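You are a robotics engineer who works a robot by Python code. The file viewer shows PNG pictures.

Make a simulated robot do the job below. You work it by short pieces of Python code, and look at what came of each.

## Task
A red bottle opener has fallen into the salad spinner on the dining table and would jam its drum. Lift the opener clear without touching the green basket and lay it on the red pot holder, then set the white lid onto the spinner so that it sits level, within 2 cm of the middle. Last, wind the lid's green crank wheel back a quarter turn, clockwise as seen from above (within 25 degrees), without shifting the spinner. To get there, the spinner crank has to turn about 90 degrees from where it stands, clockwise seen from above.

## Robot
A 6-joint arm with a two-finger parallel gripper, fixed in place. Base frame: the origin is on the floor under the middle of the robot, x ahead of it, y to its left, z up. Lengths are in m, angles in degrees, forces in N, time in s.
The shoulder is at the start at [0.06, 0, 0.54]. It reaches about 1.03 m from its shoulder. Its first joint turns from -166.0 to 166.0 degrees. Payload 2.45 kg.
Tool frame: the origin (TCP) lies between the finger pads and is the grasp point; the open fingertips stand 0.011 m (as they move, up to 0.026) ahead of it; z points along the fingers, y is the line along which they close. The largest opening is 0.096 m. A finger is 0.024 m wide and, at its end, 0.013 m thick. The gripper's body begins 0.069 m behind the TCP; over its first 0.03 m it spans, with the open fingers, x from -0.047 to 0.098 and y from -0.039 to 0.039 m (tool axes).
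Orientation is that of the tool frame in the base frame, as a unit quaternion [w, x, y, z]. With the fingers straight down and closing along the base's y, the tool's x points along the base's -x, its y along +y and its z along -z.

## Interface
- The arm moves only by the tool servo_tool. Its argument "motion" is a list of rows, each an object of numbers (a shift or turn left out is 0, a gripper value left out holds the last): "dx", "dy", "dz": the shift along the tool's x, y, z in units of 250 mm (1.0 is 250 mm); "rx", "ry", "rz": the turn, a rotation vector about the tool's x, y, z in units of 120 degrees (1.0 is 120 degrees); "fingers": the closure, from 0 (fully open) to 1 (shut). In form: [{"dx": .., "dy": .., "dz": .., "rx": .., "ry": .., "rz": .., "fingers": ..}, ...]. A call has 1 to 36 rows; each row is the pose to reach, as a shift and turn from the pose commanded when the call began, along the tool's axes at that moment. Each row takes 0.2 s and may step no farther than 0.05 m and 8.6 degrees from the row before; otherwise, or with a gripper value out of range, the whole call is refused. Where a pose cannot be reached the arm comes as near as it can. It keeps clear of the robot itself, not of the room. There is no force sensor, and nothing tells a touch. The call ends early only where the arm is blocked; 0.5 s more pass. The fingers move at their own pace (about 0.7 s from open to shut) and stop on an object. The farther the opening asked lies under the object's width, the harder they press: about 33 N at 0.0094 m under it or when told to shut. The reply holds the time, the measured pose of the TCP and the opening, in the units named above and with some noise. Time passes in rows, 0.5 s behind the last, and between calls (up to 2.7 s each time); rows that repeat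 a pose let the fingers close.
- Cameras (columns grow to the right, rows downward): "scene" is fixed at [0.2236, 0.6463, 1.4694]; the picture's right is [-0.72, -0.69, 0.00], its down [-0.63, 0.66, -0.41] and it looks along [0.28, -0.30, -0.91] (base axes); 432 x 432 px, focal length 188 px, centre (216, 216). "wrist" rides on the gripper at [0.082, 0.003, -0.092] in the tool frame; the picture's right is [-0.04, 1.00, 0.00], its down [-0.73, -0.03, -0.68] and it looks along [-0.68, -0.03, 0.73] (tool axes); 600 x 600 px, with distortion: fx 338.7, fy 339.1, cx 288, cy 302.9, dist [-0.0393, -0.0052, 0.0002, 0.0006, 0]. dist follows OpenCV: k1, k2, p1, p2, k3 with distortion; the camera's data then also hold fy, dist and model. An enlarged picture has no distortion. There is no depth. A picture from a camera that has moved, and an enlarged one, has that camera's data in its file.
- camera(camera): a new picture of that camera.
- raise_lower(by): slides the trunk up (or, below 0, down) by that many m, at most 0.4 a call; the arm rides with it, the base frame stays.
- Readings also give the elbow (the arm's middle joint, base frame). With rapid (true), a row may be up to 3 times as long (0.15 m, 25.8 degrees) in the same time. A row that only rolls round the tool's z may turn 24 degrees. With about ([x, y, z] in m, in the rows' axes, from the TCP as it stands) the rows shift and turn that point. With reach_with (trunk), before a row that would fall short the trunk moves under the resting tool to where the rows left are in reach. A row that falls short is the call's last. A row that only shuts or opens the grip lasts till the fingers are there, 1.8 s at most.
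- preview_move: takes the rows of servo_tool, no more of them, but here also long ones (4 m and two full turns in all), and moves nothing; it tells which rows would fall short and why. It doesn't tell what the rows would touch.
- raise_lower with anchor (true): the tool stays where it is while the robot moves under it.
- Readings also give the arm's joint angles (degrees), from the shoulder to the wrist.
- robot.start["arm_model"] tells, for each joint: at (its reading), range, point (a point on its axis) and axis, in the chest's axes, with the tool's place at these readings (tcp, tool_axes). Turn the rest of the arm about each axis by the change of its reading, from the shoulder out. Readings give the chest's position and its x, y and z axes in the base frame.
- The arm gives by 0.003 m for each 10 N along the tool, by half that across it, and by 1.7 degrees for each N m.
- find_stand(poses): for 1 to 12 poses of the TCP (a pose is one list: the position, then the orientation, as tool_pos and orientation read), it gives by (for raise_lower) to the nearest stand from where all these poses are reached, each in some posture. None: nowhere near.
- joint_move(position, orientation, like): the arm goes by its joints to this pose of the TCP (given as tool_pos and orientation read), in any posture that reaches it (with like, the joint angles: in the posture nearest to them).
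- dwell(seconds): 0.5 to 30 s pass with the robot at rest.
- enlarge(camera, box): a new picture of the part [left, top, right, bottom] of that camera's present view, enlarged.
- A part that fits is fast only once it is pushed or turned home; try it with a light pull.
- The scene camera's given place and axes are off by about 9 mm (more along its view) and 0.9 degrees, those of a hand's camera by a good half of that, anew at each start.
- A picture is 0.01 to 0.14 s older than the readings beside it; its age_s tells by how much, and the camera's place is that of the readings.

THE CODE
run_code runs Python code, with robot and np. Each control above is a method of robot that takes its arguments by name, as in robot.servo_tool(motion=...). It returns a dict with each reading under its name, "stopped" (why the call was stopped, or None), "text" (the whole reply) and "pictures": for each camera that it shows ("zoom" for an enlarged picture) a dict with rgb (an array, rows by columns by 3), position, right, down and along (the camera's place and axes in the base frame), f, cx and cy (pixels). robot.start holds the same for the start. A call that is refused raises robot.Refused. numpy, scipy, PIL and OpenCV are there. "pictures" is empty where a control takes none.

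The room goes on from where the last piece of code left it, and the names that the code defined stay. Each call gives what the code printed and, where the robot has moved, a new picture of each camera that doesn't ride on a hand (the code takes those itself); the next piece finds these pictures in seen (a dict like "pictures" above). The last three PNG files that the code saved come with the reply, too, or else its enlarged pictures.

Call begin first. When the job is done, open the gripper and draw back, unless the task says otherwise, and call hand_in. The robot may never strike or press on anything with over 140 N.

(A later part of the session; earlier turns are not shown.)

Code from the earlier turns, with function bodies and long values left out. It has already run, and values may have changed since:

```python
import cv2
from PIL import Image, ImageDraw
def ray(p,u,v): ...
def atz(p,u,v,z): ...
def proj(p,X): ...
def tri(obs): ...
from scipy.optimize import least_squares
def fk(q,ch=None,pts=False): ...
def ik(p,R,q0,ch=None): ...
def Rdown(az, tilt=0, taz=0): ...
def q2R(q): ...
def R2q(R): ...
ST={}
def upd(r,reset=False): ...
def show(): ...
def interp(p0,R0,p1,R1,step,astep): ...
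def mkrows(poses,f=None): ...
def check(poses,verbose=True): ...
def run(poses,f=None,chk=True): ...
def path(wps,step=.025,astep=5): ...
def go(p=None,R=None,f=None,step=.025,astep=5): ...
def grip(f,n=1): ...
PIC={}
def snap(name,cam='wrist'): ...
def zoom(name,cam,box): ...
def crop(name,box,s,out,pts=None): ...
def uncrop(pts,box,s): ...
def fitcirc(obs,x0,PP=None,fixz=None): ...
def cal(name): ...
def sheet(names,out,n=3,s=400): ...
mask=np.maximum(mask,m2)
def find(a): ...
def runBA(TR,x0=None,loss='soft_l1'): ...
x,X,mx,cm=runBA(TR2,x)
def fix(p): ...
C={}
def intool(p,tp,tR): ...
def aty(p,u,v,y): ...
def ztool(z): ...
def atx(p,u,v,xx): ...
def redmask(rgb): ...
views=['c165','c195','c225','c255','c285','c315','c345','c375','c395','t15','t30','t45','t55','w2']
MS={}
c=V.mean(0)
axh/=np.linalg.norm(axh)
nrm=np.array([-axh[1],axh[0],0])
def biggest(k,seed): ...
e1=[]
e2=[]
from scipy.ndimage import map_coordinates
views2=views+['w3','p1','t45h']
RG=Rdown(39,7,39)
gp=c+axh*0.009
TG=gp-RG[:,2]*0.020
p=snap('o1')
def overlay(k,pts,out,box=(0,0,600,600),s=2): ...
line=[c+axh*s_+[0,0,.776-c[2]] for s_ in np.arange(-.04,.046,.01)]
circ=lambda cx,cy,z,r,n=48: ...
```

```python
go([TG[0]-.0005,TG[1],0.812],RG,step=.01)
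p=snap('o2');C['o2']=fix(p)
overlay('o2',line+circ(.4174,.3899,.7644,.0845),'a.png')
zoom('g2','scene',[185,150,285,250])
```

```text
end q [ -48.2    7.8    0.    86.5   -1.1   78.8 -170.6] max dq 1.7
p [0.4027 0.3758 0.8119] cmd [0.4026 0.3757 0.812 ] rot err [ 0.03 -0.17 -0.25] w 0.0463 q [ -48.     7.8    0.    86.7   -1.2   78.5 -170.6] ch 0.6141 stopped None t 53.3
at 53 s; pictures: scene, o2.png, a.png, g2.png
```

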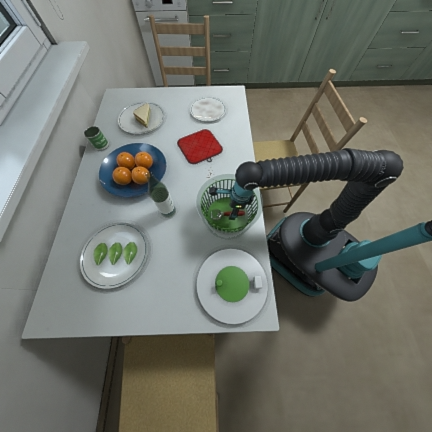

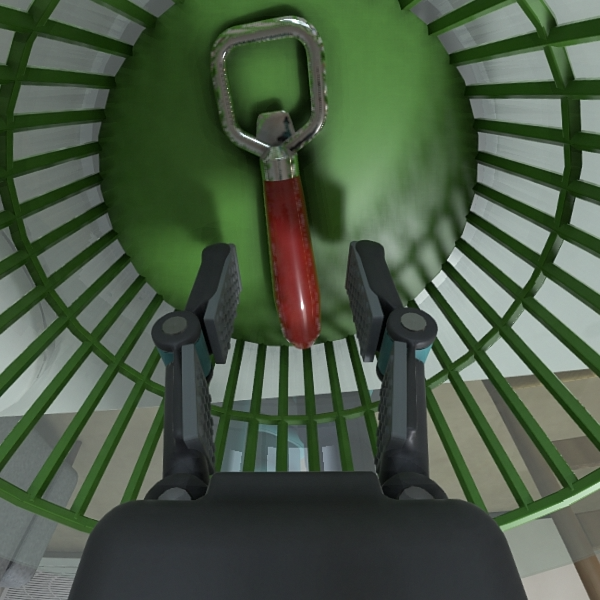

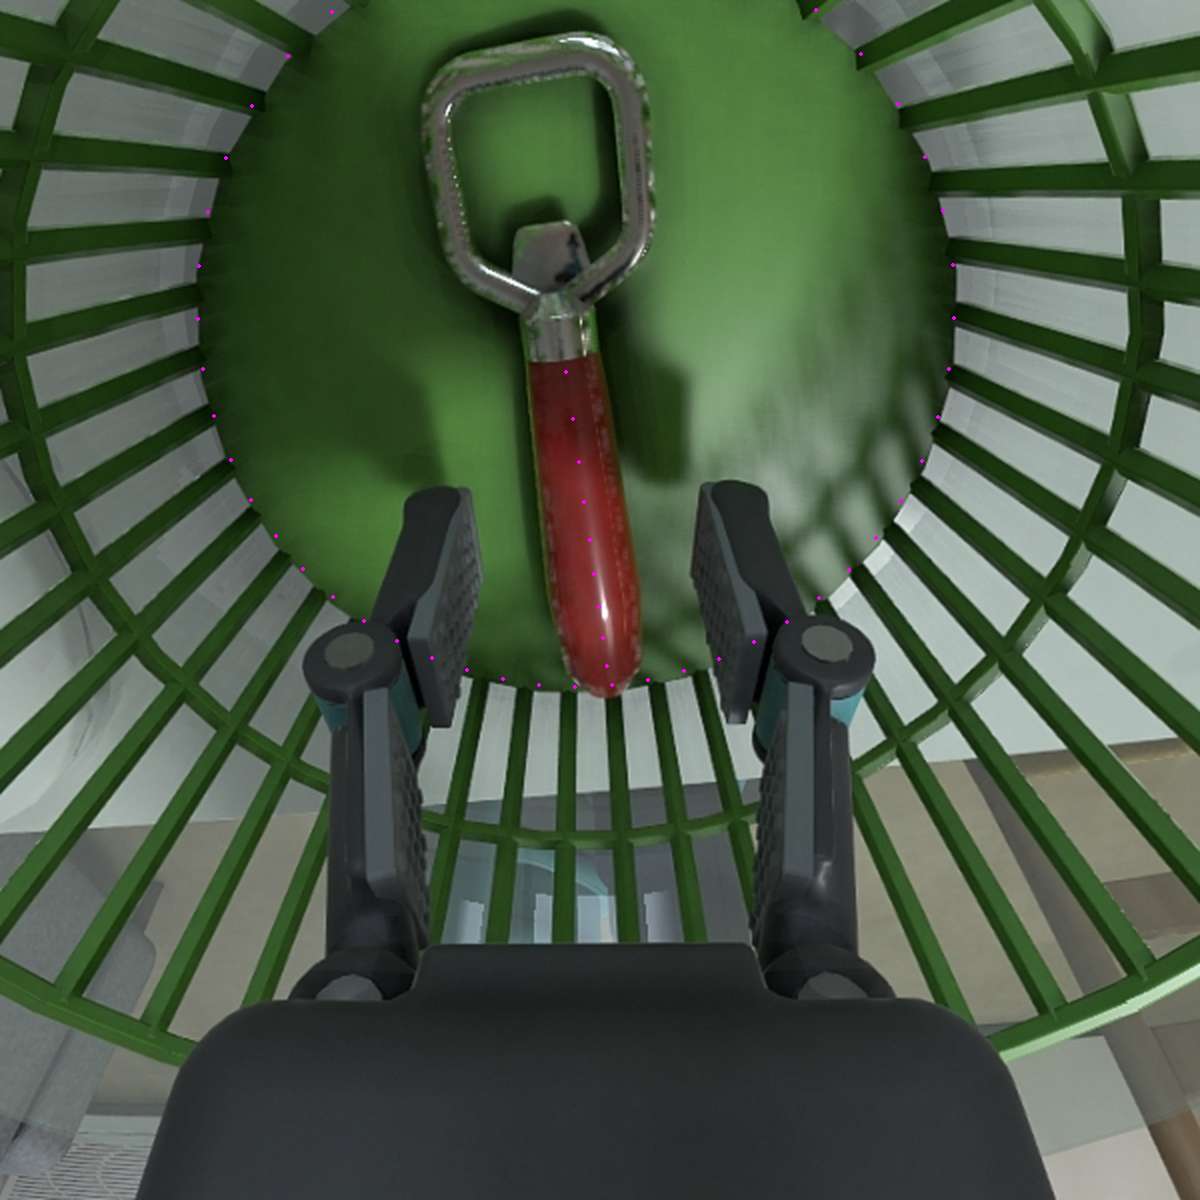

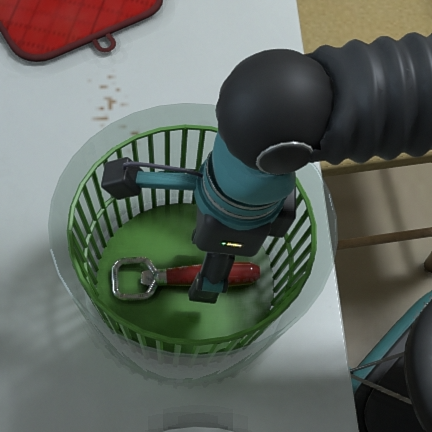

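```python
go([TG[0],TG[1],0.7970],RG,step=.004)
p=snap('o3');C['o3']=fix(p)
for f in [0.65,0.75,0.82,0.88]:
    grip(f)
p=snap('o4');C['o4']=fix(p)
zoom('g2','scene',[185,150,285,250])
```

```text
end q [ -48.2    7.8    0.    88.7   -1.1   76.6 -170.6] max dq 0.6
p [0.4048 0.3759 0.7962] cmd [0.4031 0.3757 0.797 ] rot err [-0.01 -0.05 -0.28] w 0.0463 q [ -48.1    7.9    0.    88.8   -1.3   76.3 -170.5] ch 0.6141 stopped None t 54.4
p [0.4048 0.3761 0.7961] cmd [0.4031 0.3757 0.797 ] rot err [-0.01 -0.05 -0.28] w 0.0334 q [ -48.1    7.9    0.    88.8   -1.3   76.3 -170.5] ch 0.6141 stopped None t 55.2
p [0.4048 0.3762 0.796 ] cmd [0.4031 0.3757 0.797 ] rot err [-0.01 -0.05 -0.28] w 0.0245 q [ -48.1    7.9    0.    88.8   -1.3   76.3 -170.5] ch 0.6141 stopped None t 56.0
p [0.4034 0.3766 0.7957] cmd [0.4031 0.3757 0.797 ] rot err [-0.01 -0.05 -0.28] w 0.0214 q [ -48.1    7.8    0.    89.    -1.3   76.3 -170.5] ch 0.6141 stopped None t 56.8
p [0.4038 0.3768 0.7961] cmd [0.4031 0.3757 0.797 ] rot err [-0.01 -0.05 -0.28] w 0.0214 q [ -48.1    7.9    0.    88.8   -1.3   76.4 -170.5] ch 0.6141 stopped None t 57.8
at 58 s; pictures: scene, o3.png, o4.png, g2.png
```

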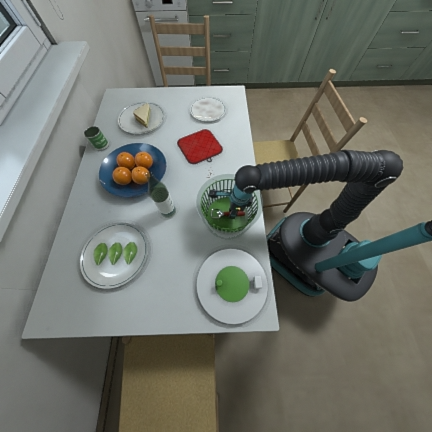

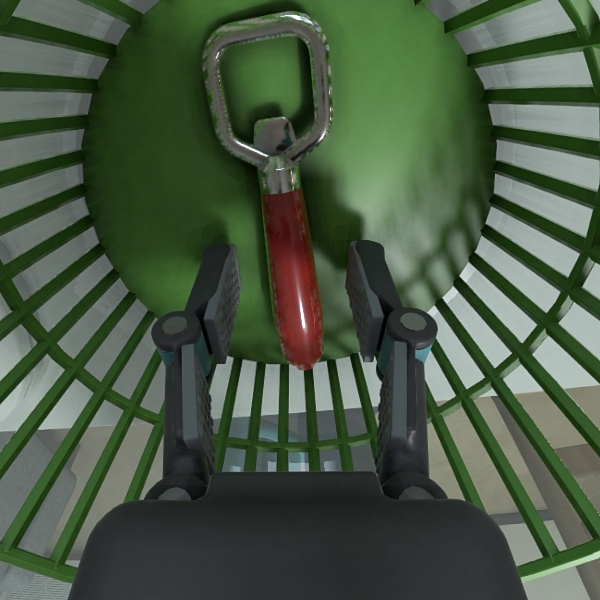

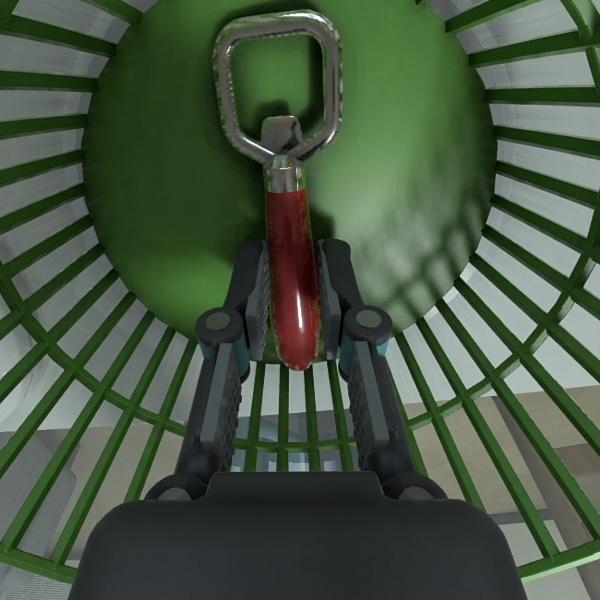

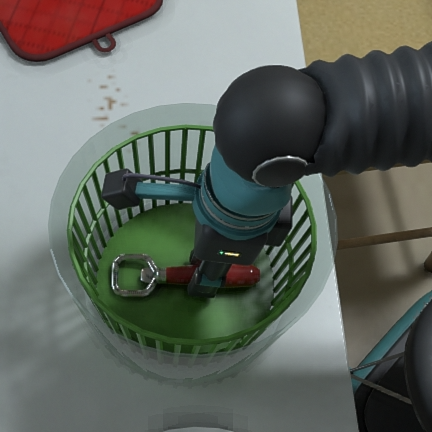

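```python
go([TG[0],TG[1],0.83],RG,step=.008)
p=snap('o5');C['o5']=fix(p)
```

```text
end q [ -48.2    8.     0.    83.6   -1.1   81.5 -170.7] max dq 1.1
p [0.4043 0.376  0.8286] cmd [0.4031 0.3757 0.83  ] rot err [-0.01 -0.05 -0.28] w 0.0214 q [ -48.1    8.     0.    83.8   -1.3   81.3 -170.6] ch 0.6141 stopped None t 59.2
at 59 s; pictures: scene, o5.png
```

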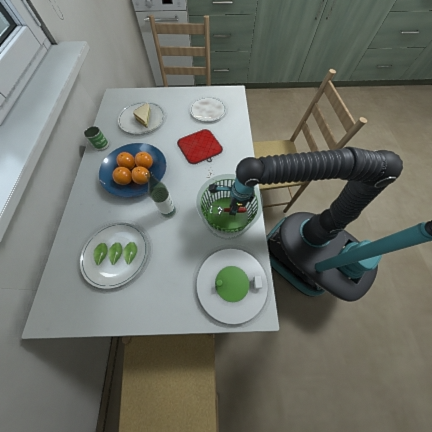

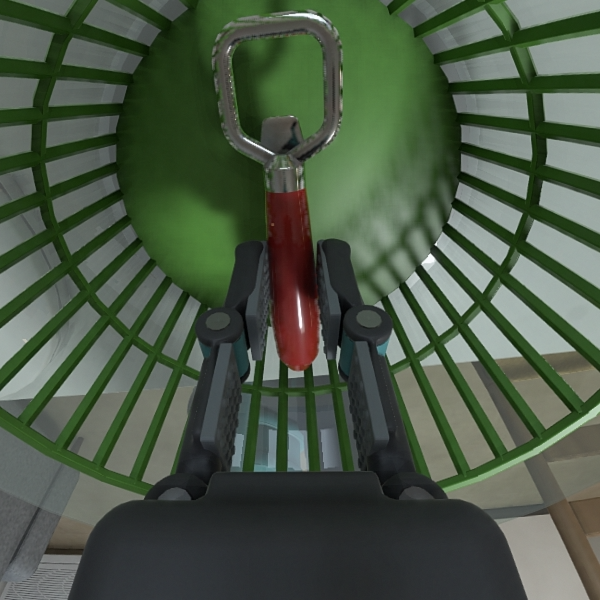

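```python
go([TG[0],TG[1],0.955],RG,step=.015)
RP=Rdown(10,7,10)
TP=np.array([0.745,0.196,0.80])
print(ik(TP,RP,[-16,45,0,30,0,98,-170],ST['ch']))
run(path([([0.52,0.26,0.955],Rdown(25,10,25)),([0.66,0.205,0.90],Rdown(13,10,13)),([TP[0],TP[1],0.83],Rdown(10,10,10))],step=.02))
p=snap('o6');C['o6']=fix(p)
def planez(ka,kb,cx,cy,hw,zs):
    g=np.mgrid[-hw:hw:.001,-hw:hw:.001];out=[]
    for z in zs:
        Xs=np.c_[g[0].ravel()+cx,g[1].ravel()+cy,np.full(g[0].size,z)];im=[]
        for k in (ka,kb):
            uv=proj(C[k],Xs);a=map_coordinates(C[k]['rgb'][...,0].astype(float),[uv[:,1],uv[:,0]],order=1).reshape(g[0].shape)
            a=cv2.GaussianBlur(a,(0,0),1)-cv2.GaussianBlur(a,(0,0),4);im.append((a-a.mean())/a.std())
        out.append((im[0]*im[1]).mean())
    return zs[np.argmax(out)],max(out)
zs=np.arange(.745,.78,.0005)
print(planez('p2','p3',.777,.2,.06,zs),planez('p1','p3',.75,.22,.04,zs),planez('p1','p2',.75,.22,.04,zs))
```

```text
end q [ -48.2   13.1    0.    57.6   -1.1  102.4 -171.1] max dq 3.7
p [0.4046 0.3745 0.9545] cmd [0.4031 0.3757 0.955 ] rot err [-0.02 -0.06 -0.14] w 0.0214 q [ -48.    13.     0.    57.9   -1.3  102.1 -171.2] ch 0.6141 stopped None t 61.4
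(array([ -16.3905,   46.2629,    0.    ,   27.3099,   -1.061 ,   99.4012,
       -172.    ]), np.float64(0.03264208831611857))
IK short 1 [0.429 0.35  0.955] [ -44.1   12.6    0.    58.4   -1.2  101.5 -172. ] 0.0022989984132467064
end q [ -44.1   12.6    0.    58.4   -1.2  101.5 -172. ] max dq 2.0
Traceback (most recent call last):
  File "code22", line 5, in <module>
    run(path([([0.52,0.26,0.955],Rdown(25,10,25)),([0.66,0.205,0.90],Rdown(13,10,13)),([TP[0],TP[1],0.83],Rdown(10,10,10))],step=.02))
    ~~~^^^^^^^^^^^^^^^^^^^^^^^^^^^^^^^^^^^^^^^^^^^^^^^^^^^^^^^^^^^^^^^^^^^^^^^^^^^^^^^^^^^^^^^^^^^^^^^^^^^^^^^^^^^^^^^^^^^^^^^^^^^^^^^
  File "code4", line 31, in run
    if chk and not check(poses): raise Exception('not reachable')
                                 ^^^^^^^^^^^^^^^^^^^^^^^^^^^^^^^^
Exception: not reachable
at 61 s; pictures: scene
```

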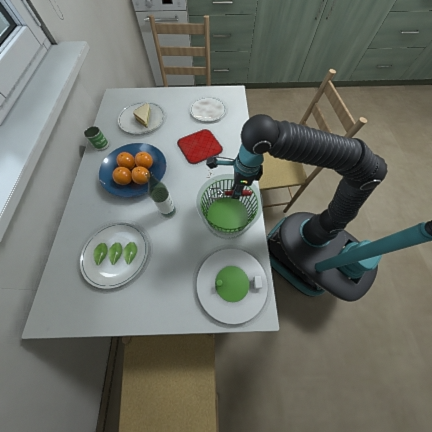

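```python
RP=Rdown(0,7,0)
TP=np.array([0.747,0.197,0.80])
print(ik(TP,RP,[-16,45,0,30,0,98,-170],ST['ch']))
run(path([([0.52,0.26,0.955],Rdown(15,12,15)),([0.66,0.205,0.89],Rdown(3,12,3)),([TP[0],TP[1],0.83],Rdown(0,11,0))],step=.02))
p=snap('o6');C['o6']=fix(p)
def planez(ka,kb,cx,cy,hw,zs):
    g=np.mgrid[-hw:hw:.001,-hw:hw:.001];out=[]
    for z in zs:
        Xs=np.c_[g[0].ravel()+cx,g[1].ravel()+cy,np.full(g[0].size,z)];im=[]
        for k in (ka,kb):
            uv=proj(C[k],Xs);a=map_coordinates(C[k]['rgb'][...,0].astype(float),[uv[:,1],uv[:,0]],order=1).reshape(g[0].shape)
            a=cv2.GaussianBlur(a,(0,0),1)-cv2.GaussianBlur(a,(0,0),4);im.append((a-a.mean())/a.std())
        out.append((im[0]*im[1]).mean())
    return zs[np.argmax(out)],max(out)
zs=np.arange(.745,.78,.0005)
print(planez('p2','p3',.777,.2,.06,zs),planez('p1','p3',.75,.22,.04,zs),planez('p1','p2',.75,.22,.04,zs))
print(planez('o6','p2',.79,.25,.02,zs),planez('o6','p2',.77,.15,.02,zs),planez('o6','p1',.79,.25,.02,zs))
```

```text
(array([ -16.6822,   48.0602,    0.    ,   23.816 ,   -2.0428,  101.4085,
       -163.8392]), np.float64(2.426350206372741e-11))
end q [ -17.1   47.3    0.    20.8   -3.3  101.4 -163.9] max dq 7.9
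p [0.7483 0.197  0.8298] cmd [0.747 0.197 0.83 ] rot err [-0.25 -0.14  0.21] w 0.0214 q [ -17.1   47.8    0.    20.1   -3.6  101.5 -164.2] ch 0.6142 stopped None t 66.7
(np.float64(0.7619999999999981), np.float64(0.9672689479680571)) (np.float64(0.7619999999999981), np.float64(0.9449916072142215)) (np.float64(0.7624999999999981), np.float64(0.9761260974117942))
(np.float64(0.7624999999999981), np.float64(0.6189217132291074)) (np.float64(0.7619999999999981), np.float64(0.9779609704958311)) (np.float64(0.7624999999999981), np.float64(0.6309686543754005))
at 67 s; pictures: scene, o6.png
```

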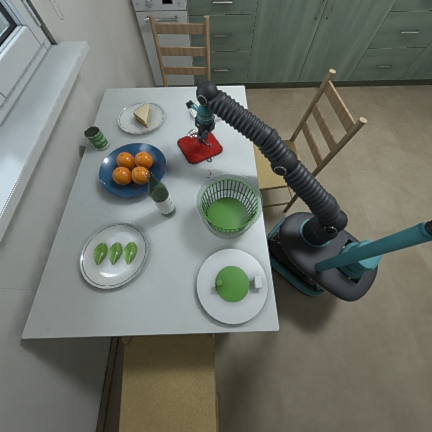

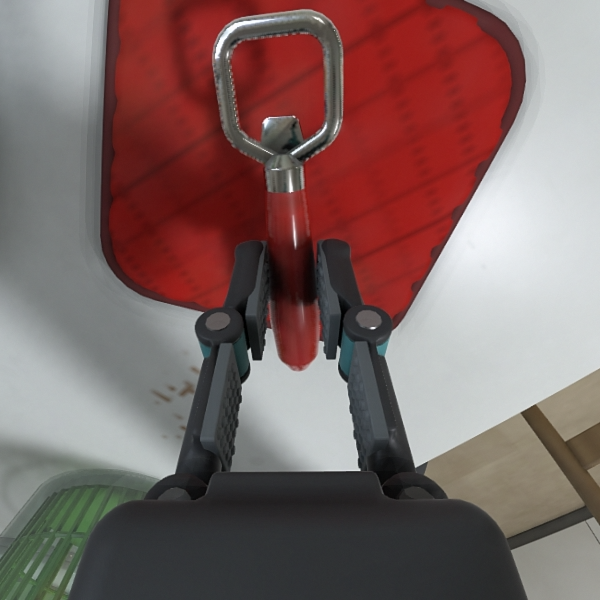

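```python
go([TP[0],TP[1],0.803],Rdown(0,7.5,0),step=.008,astep=1.5)
go([TP[0],TP[1],0.7935],RP,step=.003)
snap('o7')
grip(0.78);grip(0.68);grip(0.55)
snap('o8')
run(path([([TP[0]-.005,TP[1],0.83],Rdown(0,11,0)),([0.72,0.2,0.90],Rdown(0,30,10))],step=.015,astep=4))
snap('o9')
```

```text
end q [ -16.7   47.7    0.    24.1   -2.2  101.  -163.8] max dq 1.8
p [0.7489 0.1973 0.802 ] cmd [0.747 0.197 0.803] rot err [ 0.21 -0.07  0.24] w 0.0214 q [ -16.6   48.1    0.    23.6   -1.9  101.1 -164.1] ch 0.6141 stopped None t 67.8
end q [ -16.7   46.6    0.    27.7   -2.    99.  -163.7] max dq 1.5
p [0.7494 0.1963 0.7932] cmd [0.747  0.197  0.7935] rot err [-0.01 -0.11  0.23] w 0.0214 q [ -16.6   47.     0.    27.2   -2.2   99.  -164. ] ch 0.6141 stopped None t 68.9
p [0.7489 0.1959 0.7927] cmd [0.747  0.197  0.7935] rot err [-0.13 -0.11  0.22] w 0.0214 q [ -16.6   46.6    0.    28.    -2.2   98.6 -164. ] ch 0.6141 stopped None t 69.9
p [0.749  0.1961 0.793 ] cmd [0.747  0.197  0.7935] rot err [-0.13 -0.11  0.22] w 0.0312 q [ -16.7   46.8    0.    27.6   -2.2   98.8 -164. ] ch 0.6141 stopped None t 70.6
p [0.7491 0.1963 0.7929] cmd [0.747  0.197  0.7935] rot err [-0.13 -0.11  0.22] w 0.0432 q [ -16.7   46.8    0.    27.5   -2.2   98.8 -164. ] ch 0.6141 stopped None t 71.2
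end q [ -18.2   25.     0.    53.3   -4.3   72.1 -161.5] max dq 8.2
p [0.7226 0.2003 0.8993] cmd [0.72 0.2  0.9 ] rot err [-0.13  0.1   0.09] w 0.0432 q [ -18.2   25.1    0.    53.3   -4.3   72.  -161.8] ch 0.6141 stopped None t 73.3
at 73 s; pictures: scene, o7.png, o8.png, o9.png
```

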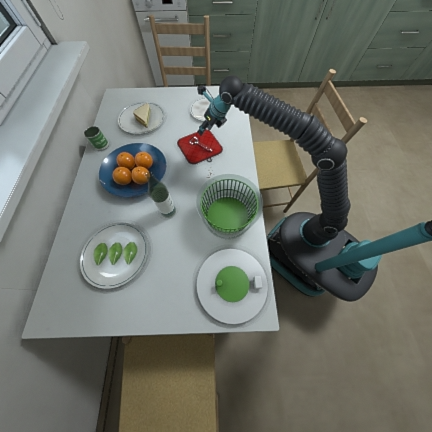

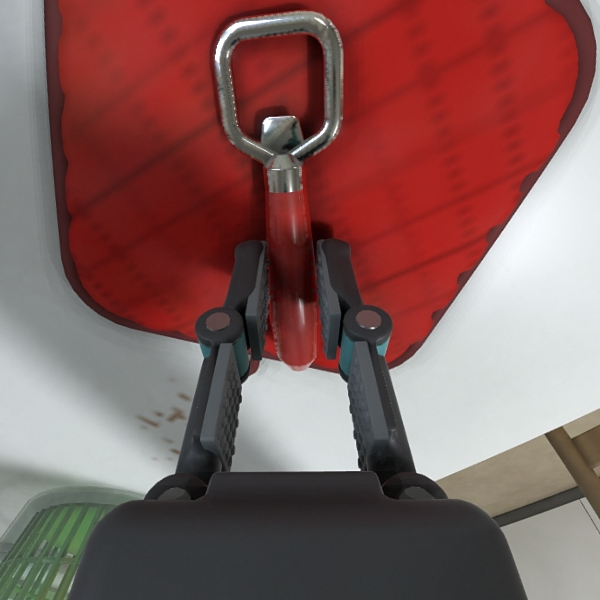

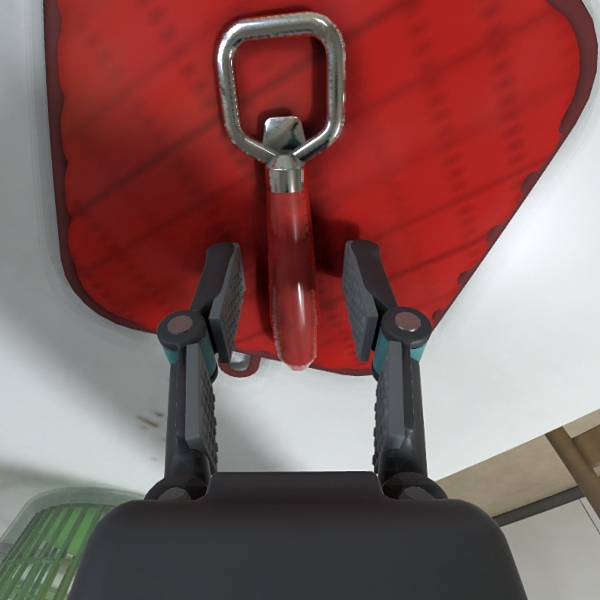

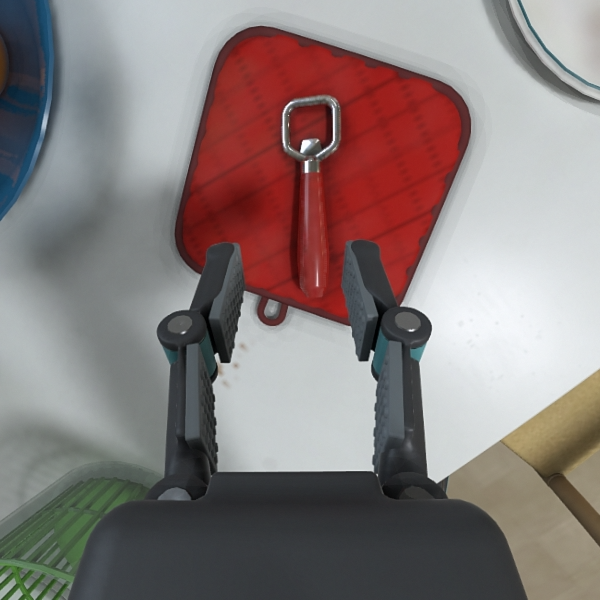

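```python
def cs(name):
    p=snap(name);C[name]=fix(p);return C[name]
def cz(name,box):
    p=zoom(name,'wrist',box);C[name]=fix(p);return C[name]
run(path([([0.58,0.25,0.97],Rdown(10,35,25)),([0.42,0.39,0.97],Rdown(33,40,47))],step=.03),f=0)
cs('b1')
run(path([([0.22,0.57,0.93],Rdown(55,40,74))],step=.03))
cs('l1')
go([0.20,0.55,0.88],Rdown(45,25,74))
cs('l2')
```

```text
end q [ -47.5   -3.     0.    82.7   -0.4   60.3 -165.4] max dq 4.1
p [0.4203 0.3903 0.9712] cmd [0.42 0.39 0.97] rot err [-0.02 -0.15 -0.03] w 0.0961 q [ -47.4   -3.1    0.    82.9   -0.4   60.1 -165.6] ch 0.6141 stopped None t 76.5
end q [ -74.5    4.3    0.    80.6   -0.4   55.1 -160.4] max dq 3.1
p [0.2189 0.5701 0.9291] cmd [0.22 0.57 0.93] rot err [-0.32  0.07 -0.08] w 0.0961 q [ -74.5    4.3    0.    80.8   -0.5   55.2 -160.2] ch 0.6141 stopped None t 79.0
end q [ -76.1    7.4    0.    79.8   -1.    67.9 -148.7] max dq 3.3
p [0.2015 0.5502 0.8796] cmd [0.2  0.55 0.88] rot err [ 0.08  0.05 -0.21] w 0.0961 q [ -75.9    7.3    0.    80.1   -0.9   67.6 -148.7] ch 0.6141 stopped None t 80.2
at 80 s; pictures: scene, b1.png, l1.png, l2.png
```

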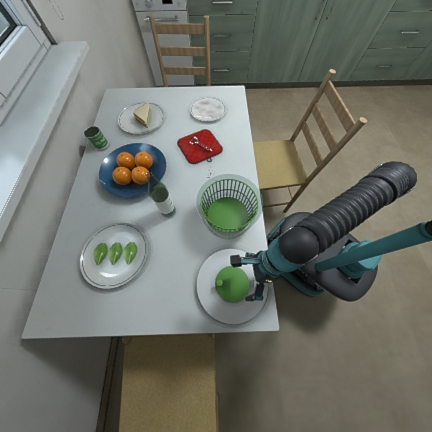

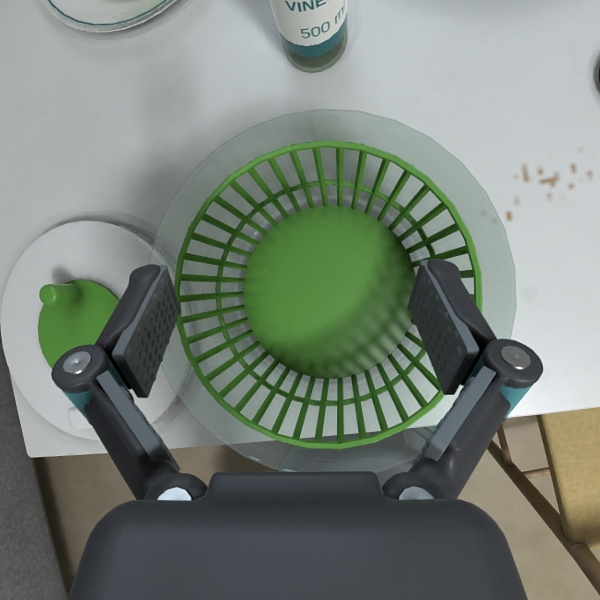

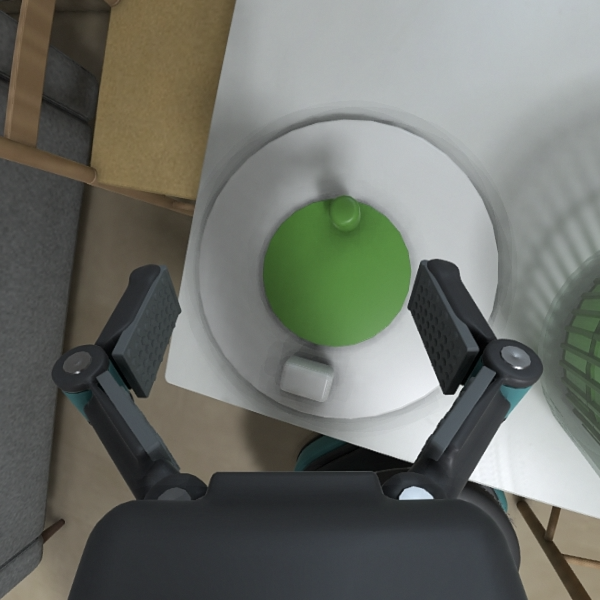

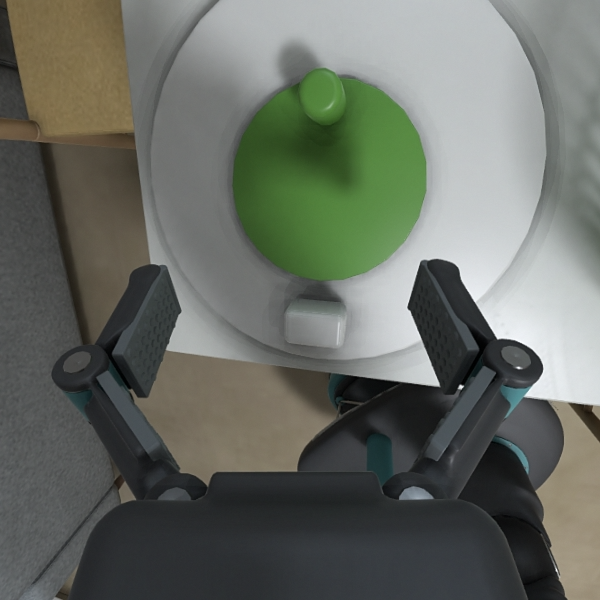

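```python
cz('l2z',[265,275,365,375])
def greenedge(k,seed):
    a=C[k]['rgb'].astype(float) if 'rgb' in C[k] else PIC[k]['rgb'].astype(float)
    gm=(a[...,1]-(a[...,0]+a[...,2])/2)/(a.sum(2)/3+10)
    m=(gm>.25).astype(np.uint8);n,lab,st,ce=cv2.connectedComponentsWithStats(m)
    return max(cv2.findContours((lab==lab[seed[1],seed[0]]).astype(np.uint8),cv2.RETR_EXTERNAL,cv2.CHAIN_APPROX_NONE)[0],key=len)[:,0].astype(float)
def fitcirc2(obs,x0,fs=.0007):
    R={k:[ray(C[k],u,v) for u,v in obs[k]] for k in obs}
    O=np.array([o for k in R for o,d in R[k]]);D=np.array([d for k in R for o,d in R[k]])
    def f(x):
        Q=O+D*((x[2]-O[:,2])/D[:,2])[:,None];return (np.linalg.norm(Q[:,:2]-x[:2],axis=1)-x[3])*.25/(O[:,2]-x[2])
    s=least_squares(f,x0,loss='cauchy',f_scale=fs);return s.x,np.median(abs(s.fun))
wheel={k:greenedge(k,s)[::6] for k,s in [('l1',(335,280)),('l2',(330,200)),('w3',(350,280)),('z4',(295,370)),('z5',(220,390)),('c285',(380,345))]}
print('wheel',fitcirc2(wheel,[.22,.57,.78,.055]))
lidp={'l1':[(200,270),(210,210),(250,155),(300,127),(350,120),(410,133),(460,170),(492,225),(498,280),(430,396),(380,415),(330,420),(270,398),(220,345)],
'l2':[(151,170),(160,100),(195,22),(500,18),(535,90),(546,160),(535,220),(495,285),(400,351),(330,360),(260,340),(190,280)],
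'z4':[(18,320),(40,255),(100,190),(180,145),(300,124),(400,135),(490,180),(555,255),(30,390),(100,470),(200,514),(350,522),(450,492),(540,425)],
'z5':[(60,196),(130,176),(200,172),(300,185),(380,220),(445,280),(482,360),(470,425),(400,480),(300,512),(130,510),(40,475)]}
print('lid',fitcirc2(lidp,[.22,.57,.77,.12]))
print('knob top',tri([(C['z4'],279,506),(C['z5'],204,520),(C['l1'],344,211),(C['l2'],320,91),(C['b1'],47,294),(C['w3'],336,334)]))
```

```text
wheel (array([0.2266, 0.5808, 0.7785, 0.0594]), np.float64(0.0006790176433045861))
lid (array([0.2259, 0.5804, 0.7725, 0.1242]), np.float64(0.0007111384389629403))
knob top (array([0.2585, 0.6126, 0.8138]), [0.000414356486752673, 0.0006925663959594271, 0.0008942087604264819, 0.0009080888567338305, 0.0010860473213330122, 0.00036135203198101084])
at 80 s; pictures: l2z.png
```

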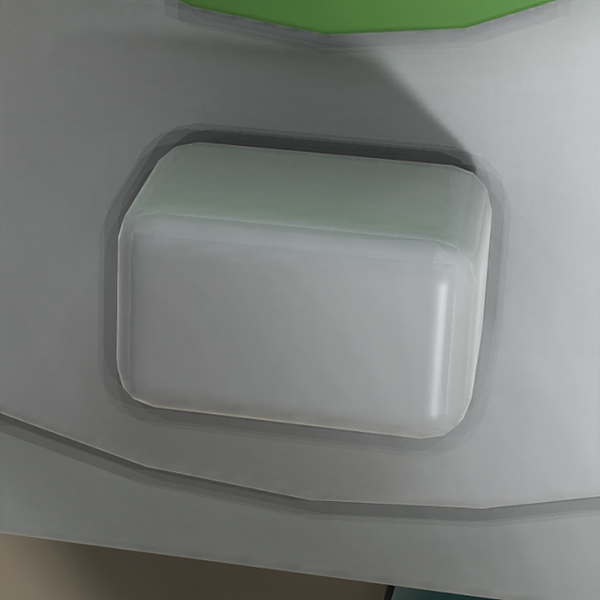

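```python
LC=np.array([.2262,.5806]);ur=np.array([np.cos(np.radians(45)),np.sin(np.radians(45)),0]);ut=np.array([-ur[1],ur[0],0])
# silhouette points of the block
sil={'l2z':[(118,300),(120,250),(145,185),(250,146),(350,155),(440,165),(490,230),(478,350),(370,434),(270,422),(170,410),(118,350)],
'z4':[(284,230),(281,262),(310,281),(360,286),(390,270),(399,232),(375,200),(320,191),(287,205)],
'z5':[(184,270),(181,305),(210,325),(260,331),(289,315),(294,265),(270,241),(220,236),(189,245)]}
from scipy.spatial import ConvexHull
def boxpts(x,rr=.003):
    cx,cy,a,hl,hw,zt=x;u=np.array([np.cos(a),np.sin(a),0]);t=np.array([-u[1],u[0],0]);out=[]
    sph=np.array([[np.cos(e)*np.cos(b),np.cos(e)*np.sin(b),np.sin(e)] for e in np.radians([-60,-30,0,30,60,90]) for b in np.radians(np.arange(0,360,30))])
    for i in(-1,1):
        for j in(-1,1):
            for z in (.7745+rr,zt-rr): out.append(np.array([cx,cy,z])+i*(hw-rr)*u+j*(hl-rr)*t+rr*sph)
    return np.concatenate(out)
def fb(x):
    B=boxpts(x);r=[]
    for k in sil:
        h=ConvexHull(proj(C[k],B)).equations;S=np.array(sil[k],float)
        r+=list((S@h[:,:2].T+h[:,2]).max(1)/C[k]['f']*.2*1000)
    return np.array(r)
s=least_squares(fb,[.162,.517,np.radians(45),.02,.012,.80],x_scale=[.001,.001,.02,.001,.001,.001]);print(s.x,np.degrees(s.x[2]),s.fun.round(1));BX=s.x
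print(np.linalg.norm(BX[:2]-LC),np.degrees(np.arctan2(*(LC-BX[:2])[::-1])))
overlay('z5',list(boxpts(BX)[::7])+circ(*LC,.7725,.1242)+circ(*LC,.751,.113),'a.png')
crop('z5',(80,110,380,210),4,'b.png')
```

```text
[0.1649 0.5187 0.7831 0.0195 0.0123 0.8004] 44.86564759678503 [-0.1 -0.3 -0.5  0.1  0.1 -0.   0.6  0.4 -0.1 -0.1 -0.1 -0.2 -0.5 -0.1
  0.  -0.3  0.1  0.4 -0.2  0.2  0.  -0.1 -0.2  0.1  0.3  0.6  0.2  0.2
 -0.2 -0.4]
0.08713173658125635 45.31097809383708
at 80 s; pictures: a.png, b.png
```

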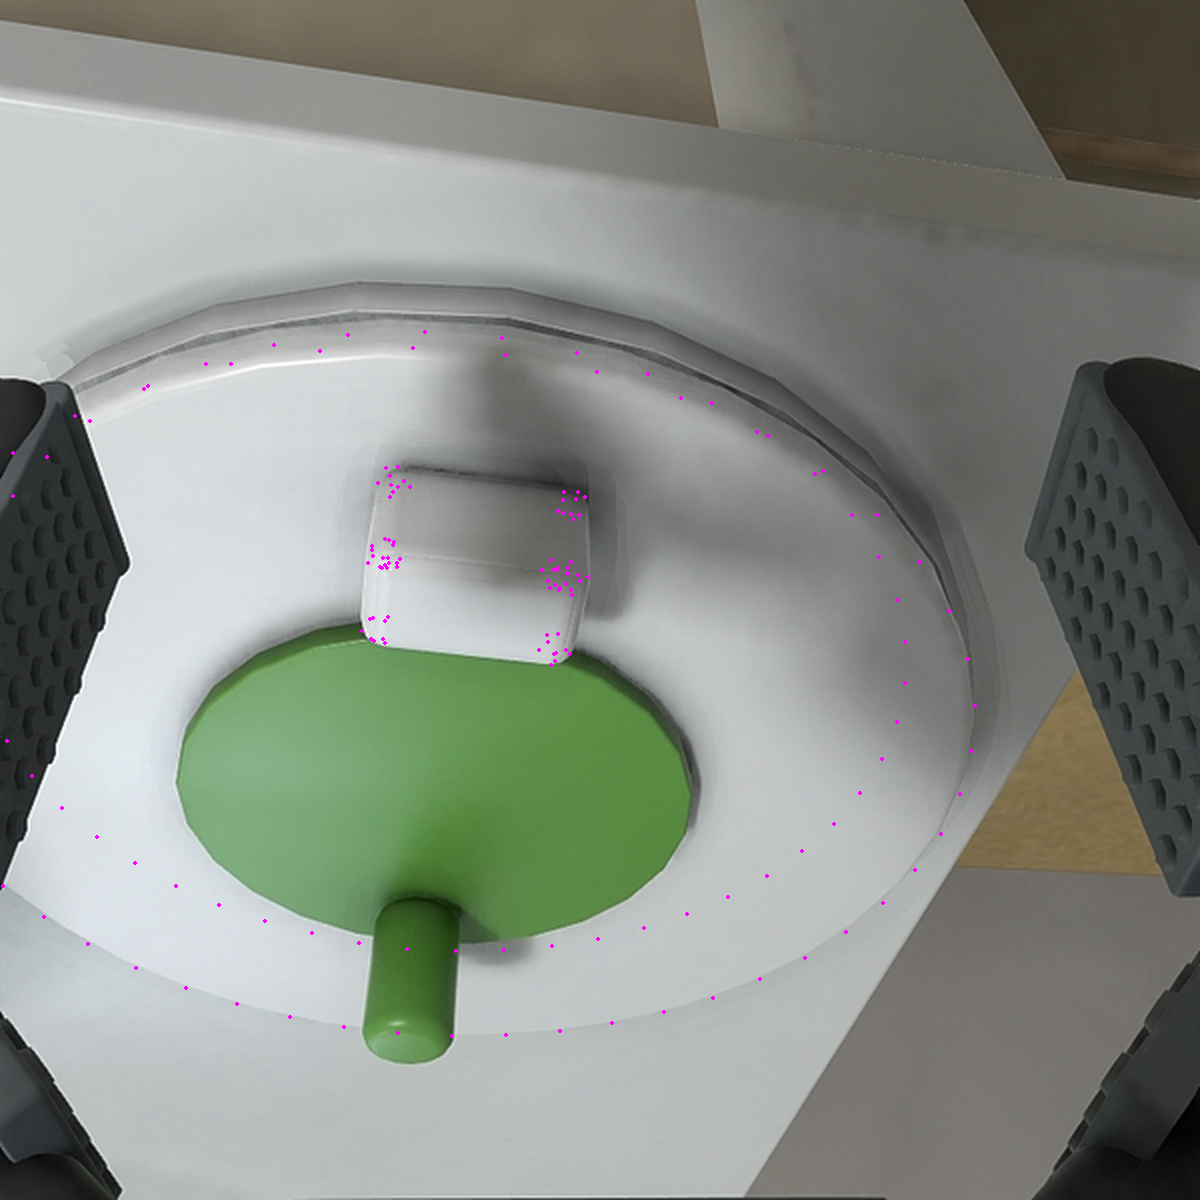

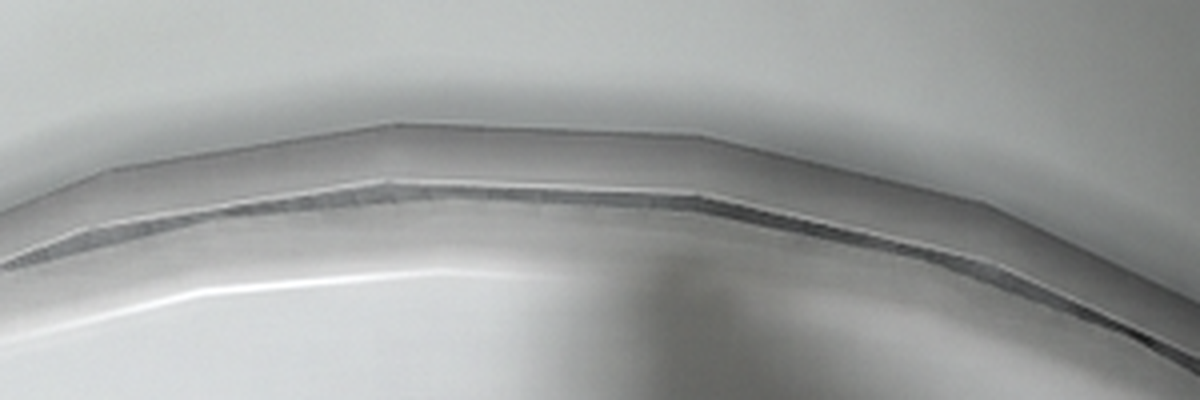

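```python
for u,v in [(180,141),(255,144),(326,161),(108,153)]:
    Q=atz(C['z5'],u,v,.751);print('ring bottom r',np.linalg.norm(Q[:2]-LC))
for u,v in [(177,155),(255,159),(329,176)]:
    print('ring top',[(z,np.linalg.norm(atz(C['z5'],u,v,z)[:2]-LC).round(4)) for z in (.757,.76,.763)])
for u,v in [(190,159),(313,175)]:
    print('disc bottom',[(z,np.linalg.norm(atz(C['z5'],u,v,z)[:2]-LC).round(4)) for z in (.76,.763,.766)])
def rimedge(k,cx,cy,z,r,dr=.006,thr=6):
    g=cv2.GaussianBlur(PIC[k]['rgb'].astype(float),(0,0),.8);out=[]
    for a in np.radians(np.arange(0,360,4)):
        rs=np.linspace(r-dr,r+dr,49);uv=proj(C[k],np.c_[cx+rs*np.cos(a),cy+rs*np.sin(a),np.full(49,z)])
        if uv.min()<2 or uv.max()>597 or mask[uv[:,1].astype(int),uv[:,0].astype(int)].min()==0: continue
        pr=map_coordinates(g[...,0],[uv[:,1],uv[:,0]],order=1);d=np.abs(pr[4:]-pr[:-4]);i=np.argmax(d)
        if d[i]>thr/2 and 1<i<len(d)-2: out.append(tuple(uv[i+2]))
    return out
bw={k:rimedge(k,.417,.39,.879,.121) for k in ['c165','c195','c225','c255','c285','c315','c345','c375','c395','t15','t30','t45','t55','t45h','b1','w2']}
print({k:len(v) for k,v in bw.items()});r_=fitcirc2(bw,[.417,.39,.879,.12]);print(r_);BW=r_[0]
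overlay('t30',circ(*BW),'a.png',(100,40,560,500),3)
```

```text
ring bottom r 0.12413611315814987
ring bottom r 0.12417744078957928
ring bottom r 0.12416926483690192
ring bottom r 0.1239081405163197
ring top [(0.757, np.float64(0.122)), (0.76, np.float64(0.1239)), (0.763, np.float64(0.1258))]
ring top [(0.757, np.float64(0.1216)), (0.76, np.float64(0.1235)), (0.763, np.float64(0.1255))]
ring top [(0.757, np.float64(0.122)), (0.76, np.float64(0.1239)), (0.763, np.float64(0.1257))]
disc bottom [(0.76, np.float64(0.1219)), (0.763, np.float64(0.1239)), (0.766, np.float64(0.1259))]
disc bottom [(0.76, np.float64(0.1221)), (0.763, np.float64(0.124)), (0.766, np.float64(0.1259))]
{'c165': 51, 'c195': 56, 'c225': 52, 'c255': 49, 'c285': 48, 'c315': 51, 'c345': 42, 'c375': 40, 'c395': 45, 't15': 49, 't30': 44, 't45': 41, 't55': 43, 't45h': 38, 'b1': 50, 'w2': 70}
(array([0.4178, 0.3897, 0.8806, 0.1193]), np.float64(0.0004940736064590174))
at 80 s; pictures: a.png
```

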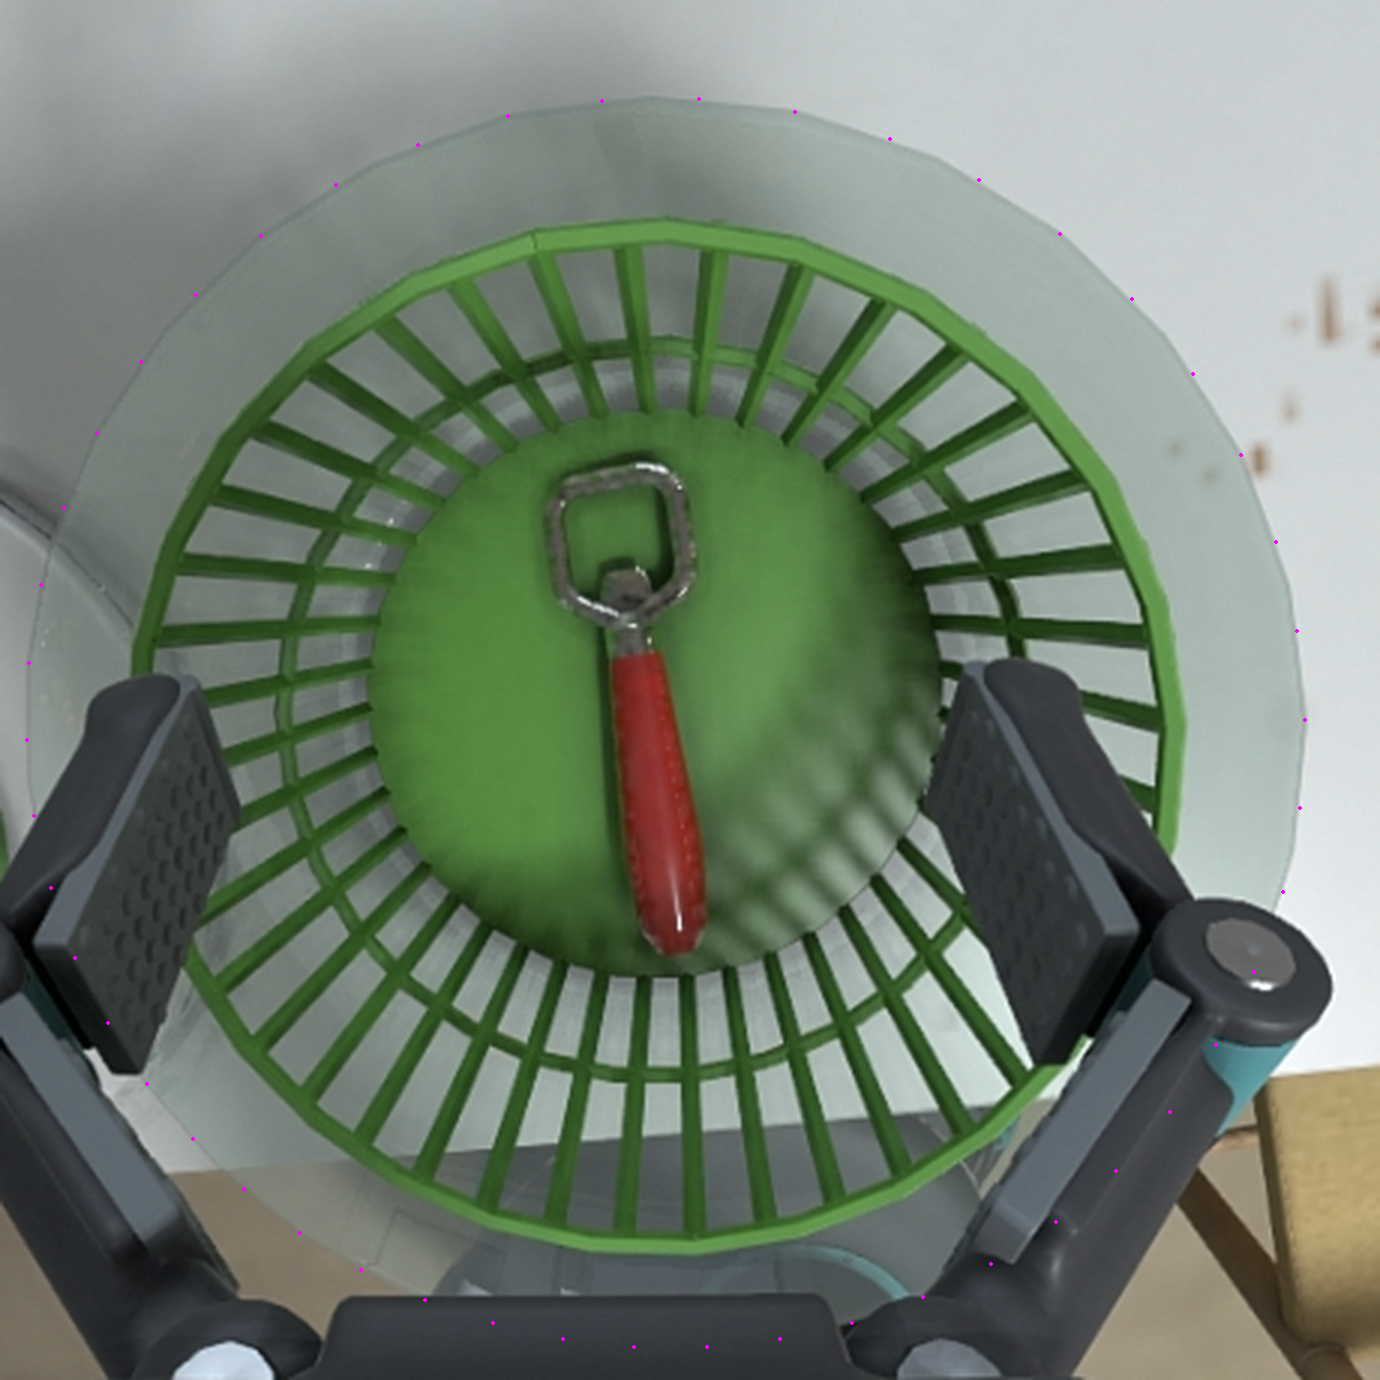

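```python
RL=Rdown(315)
BL=np.array([BX[0],BX[1],0.8065])
run(path([([0.17,0.52,0.89],Rdown(20,8,74)),([BL[0],BL[1],0.88],RL)],step=.02,astep=6),f=0.5)
go([BL[0],BL[1],0.84],RL,step=.01)
cs('l3')
overlay('l3',list(boxpts(BX)[::7])+circ(*LC,.7725,.1242)+circ(*LC,.7785,.0594),'a.png')
```

```text
end q [-78.6  16.6   0.   64.4   0.   99.1 -56.4] max dq 6.1
p [0.1644 0.5192 0.8793] cmd [0.1649 0.5187 0.88  ] rot err [ 0.19  0.17 -0.18] w 0.0482 q [-78.4  16.2   0.   65.    0.1  98.6 -56.6] ch 0.6141 stopped None t 84.1
end q [-78.6  15.2   0.   72.3   0.   92.5 -56.4] max dq 1.6
p [0.1649 0.5185 0.8389] cmd [0.1649 0.5187 0.84  ] rot err [ 0.19  0.17 -0.03] w 0.0482 q [-78.4  15.    0.   72.8   0.1  92.  -56.7] ch 0.6141 stopped None t 85.4
at 85 s; pictures: scene, l3.png, a.png
```

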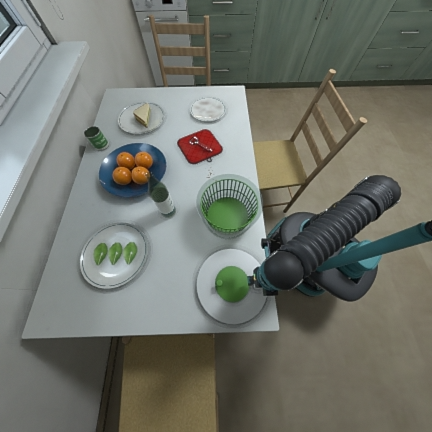

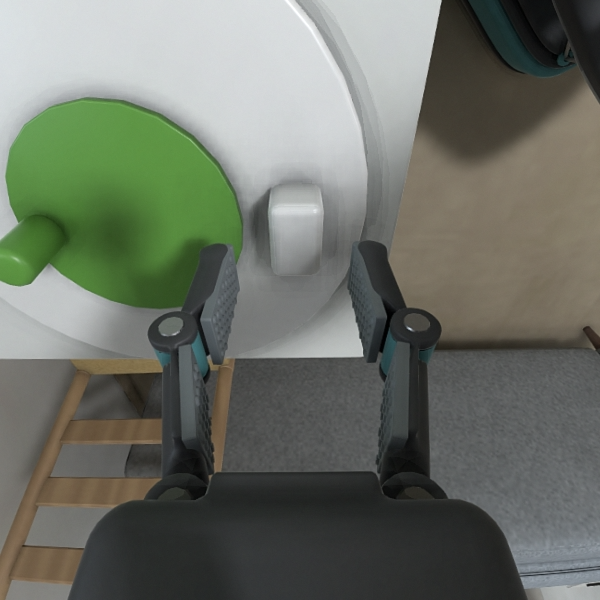

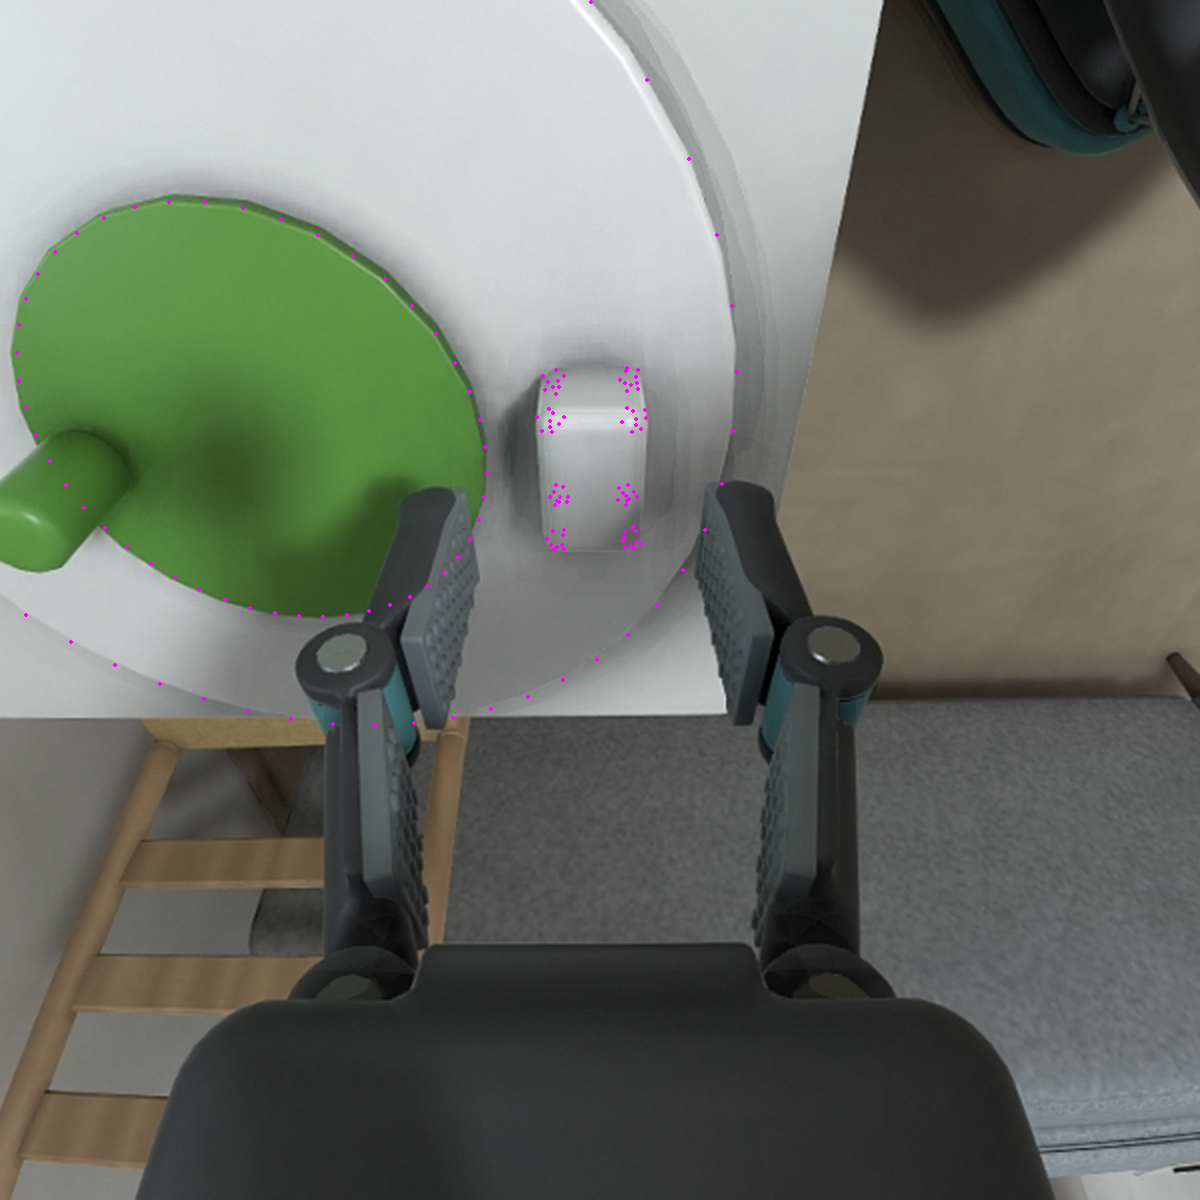

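```python
grip(0.6)
go([BL[0],BL[1],0.8082],RL,step=.006)
grip(0.72);grip(0.8);grip(1.0,2)
cs('l4');G0=(ST['p'].copy(),ST['R'].copy())
go([BL[0],BL[1],0.828],RL,step=.004)
cs('l5');G1=(ST['p'].copy(),ST['R'].copy())
Image.fromarray(((PIC['l4']['rgb'].astype(int)+PIC['l5']['rgb'])//2).astype(np.uint8)).resize((1200,1200),Image.LANCZOS).save('a.png')
```

```text
p [0.1649 0.5188 0.8387] cmd [0.1649 0.5187 0.84  ] rot err [ 0.19  0.17 -0.03] w 0.0383 q [-78.4  15.    0.   72.8   0.1  92.  -56.7] ch 0.6141 stopped None t 86.0
end q [-78.6  14.7   0.   77.8   0.   87.5 -56.4] max dq 0.9
p [0.1668 0.5183 0.8072] cmd [0.1649 0.5187 0.8082] rot err [ 0.19  0.17 -0.03] w 0.0383 q [-78.4  14.6   0.   78.2   0.1  87.1 -56.8] ch 0.6141 stopped None t 87.7
p [0.1667 0.5185 0.807 ] cmd [0.1649 0.5187 0.8082] rot err [ 0.19  0.17 -0.03] w 0.0266 q [-78.4  14.6   0.   78.1   0.1  87.1 -56.8] ch 0.6141 stopped None t 88.5
p [0.1668 0.5182 0.8077] cmd [0.1649 0.5187 0.8082] rot err [ 0.19  0.17 -0.03] w 0.0251 q [-78.4  14.5   0.   78.2   0.1  87.1 -56.8] ch 0.6141 stopped None t 89.4
p [0.1667 0.5185 0.8077] cmd [0.1649 0.5187 0.8082] rot err [ 0.19  0.17 -0.03] w 0.0251 q [-78.4  14.5   0.   78.2   0.1  87.2 -56.7] ch 0.6141 stopped None t 90.2
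end q [-78.6  15.    0.   74.4   0.   90.6 -56.4] max dq 1.1
p [0.1664 0.5179 0.8267] cmd [0.1649 0.5187 0.828 ] rot err [-0.08  0.41  0.08] w 0.0251 q [-78.3  14.9   0.   74.9   0.3  90.4 -56.8] ch 0.6141 stopped None t 91.5
at 92 s; pictures: scene, l4.png, l5.png, a.png
```

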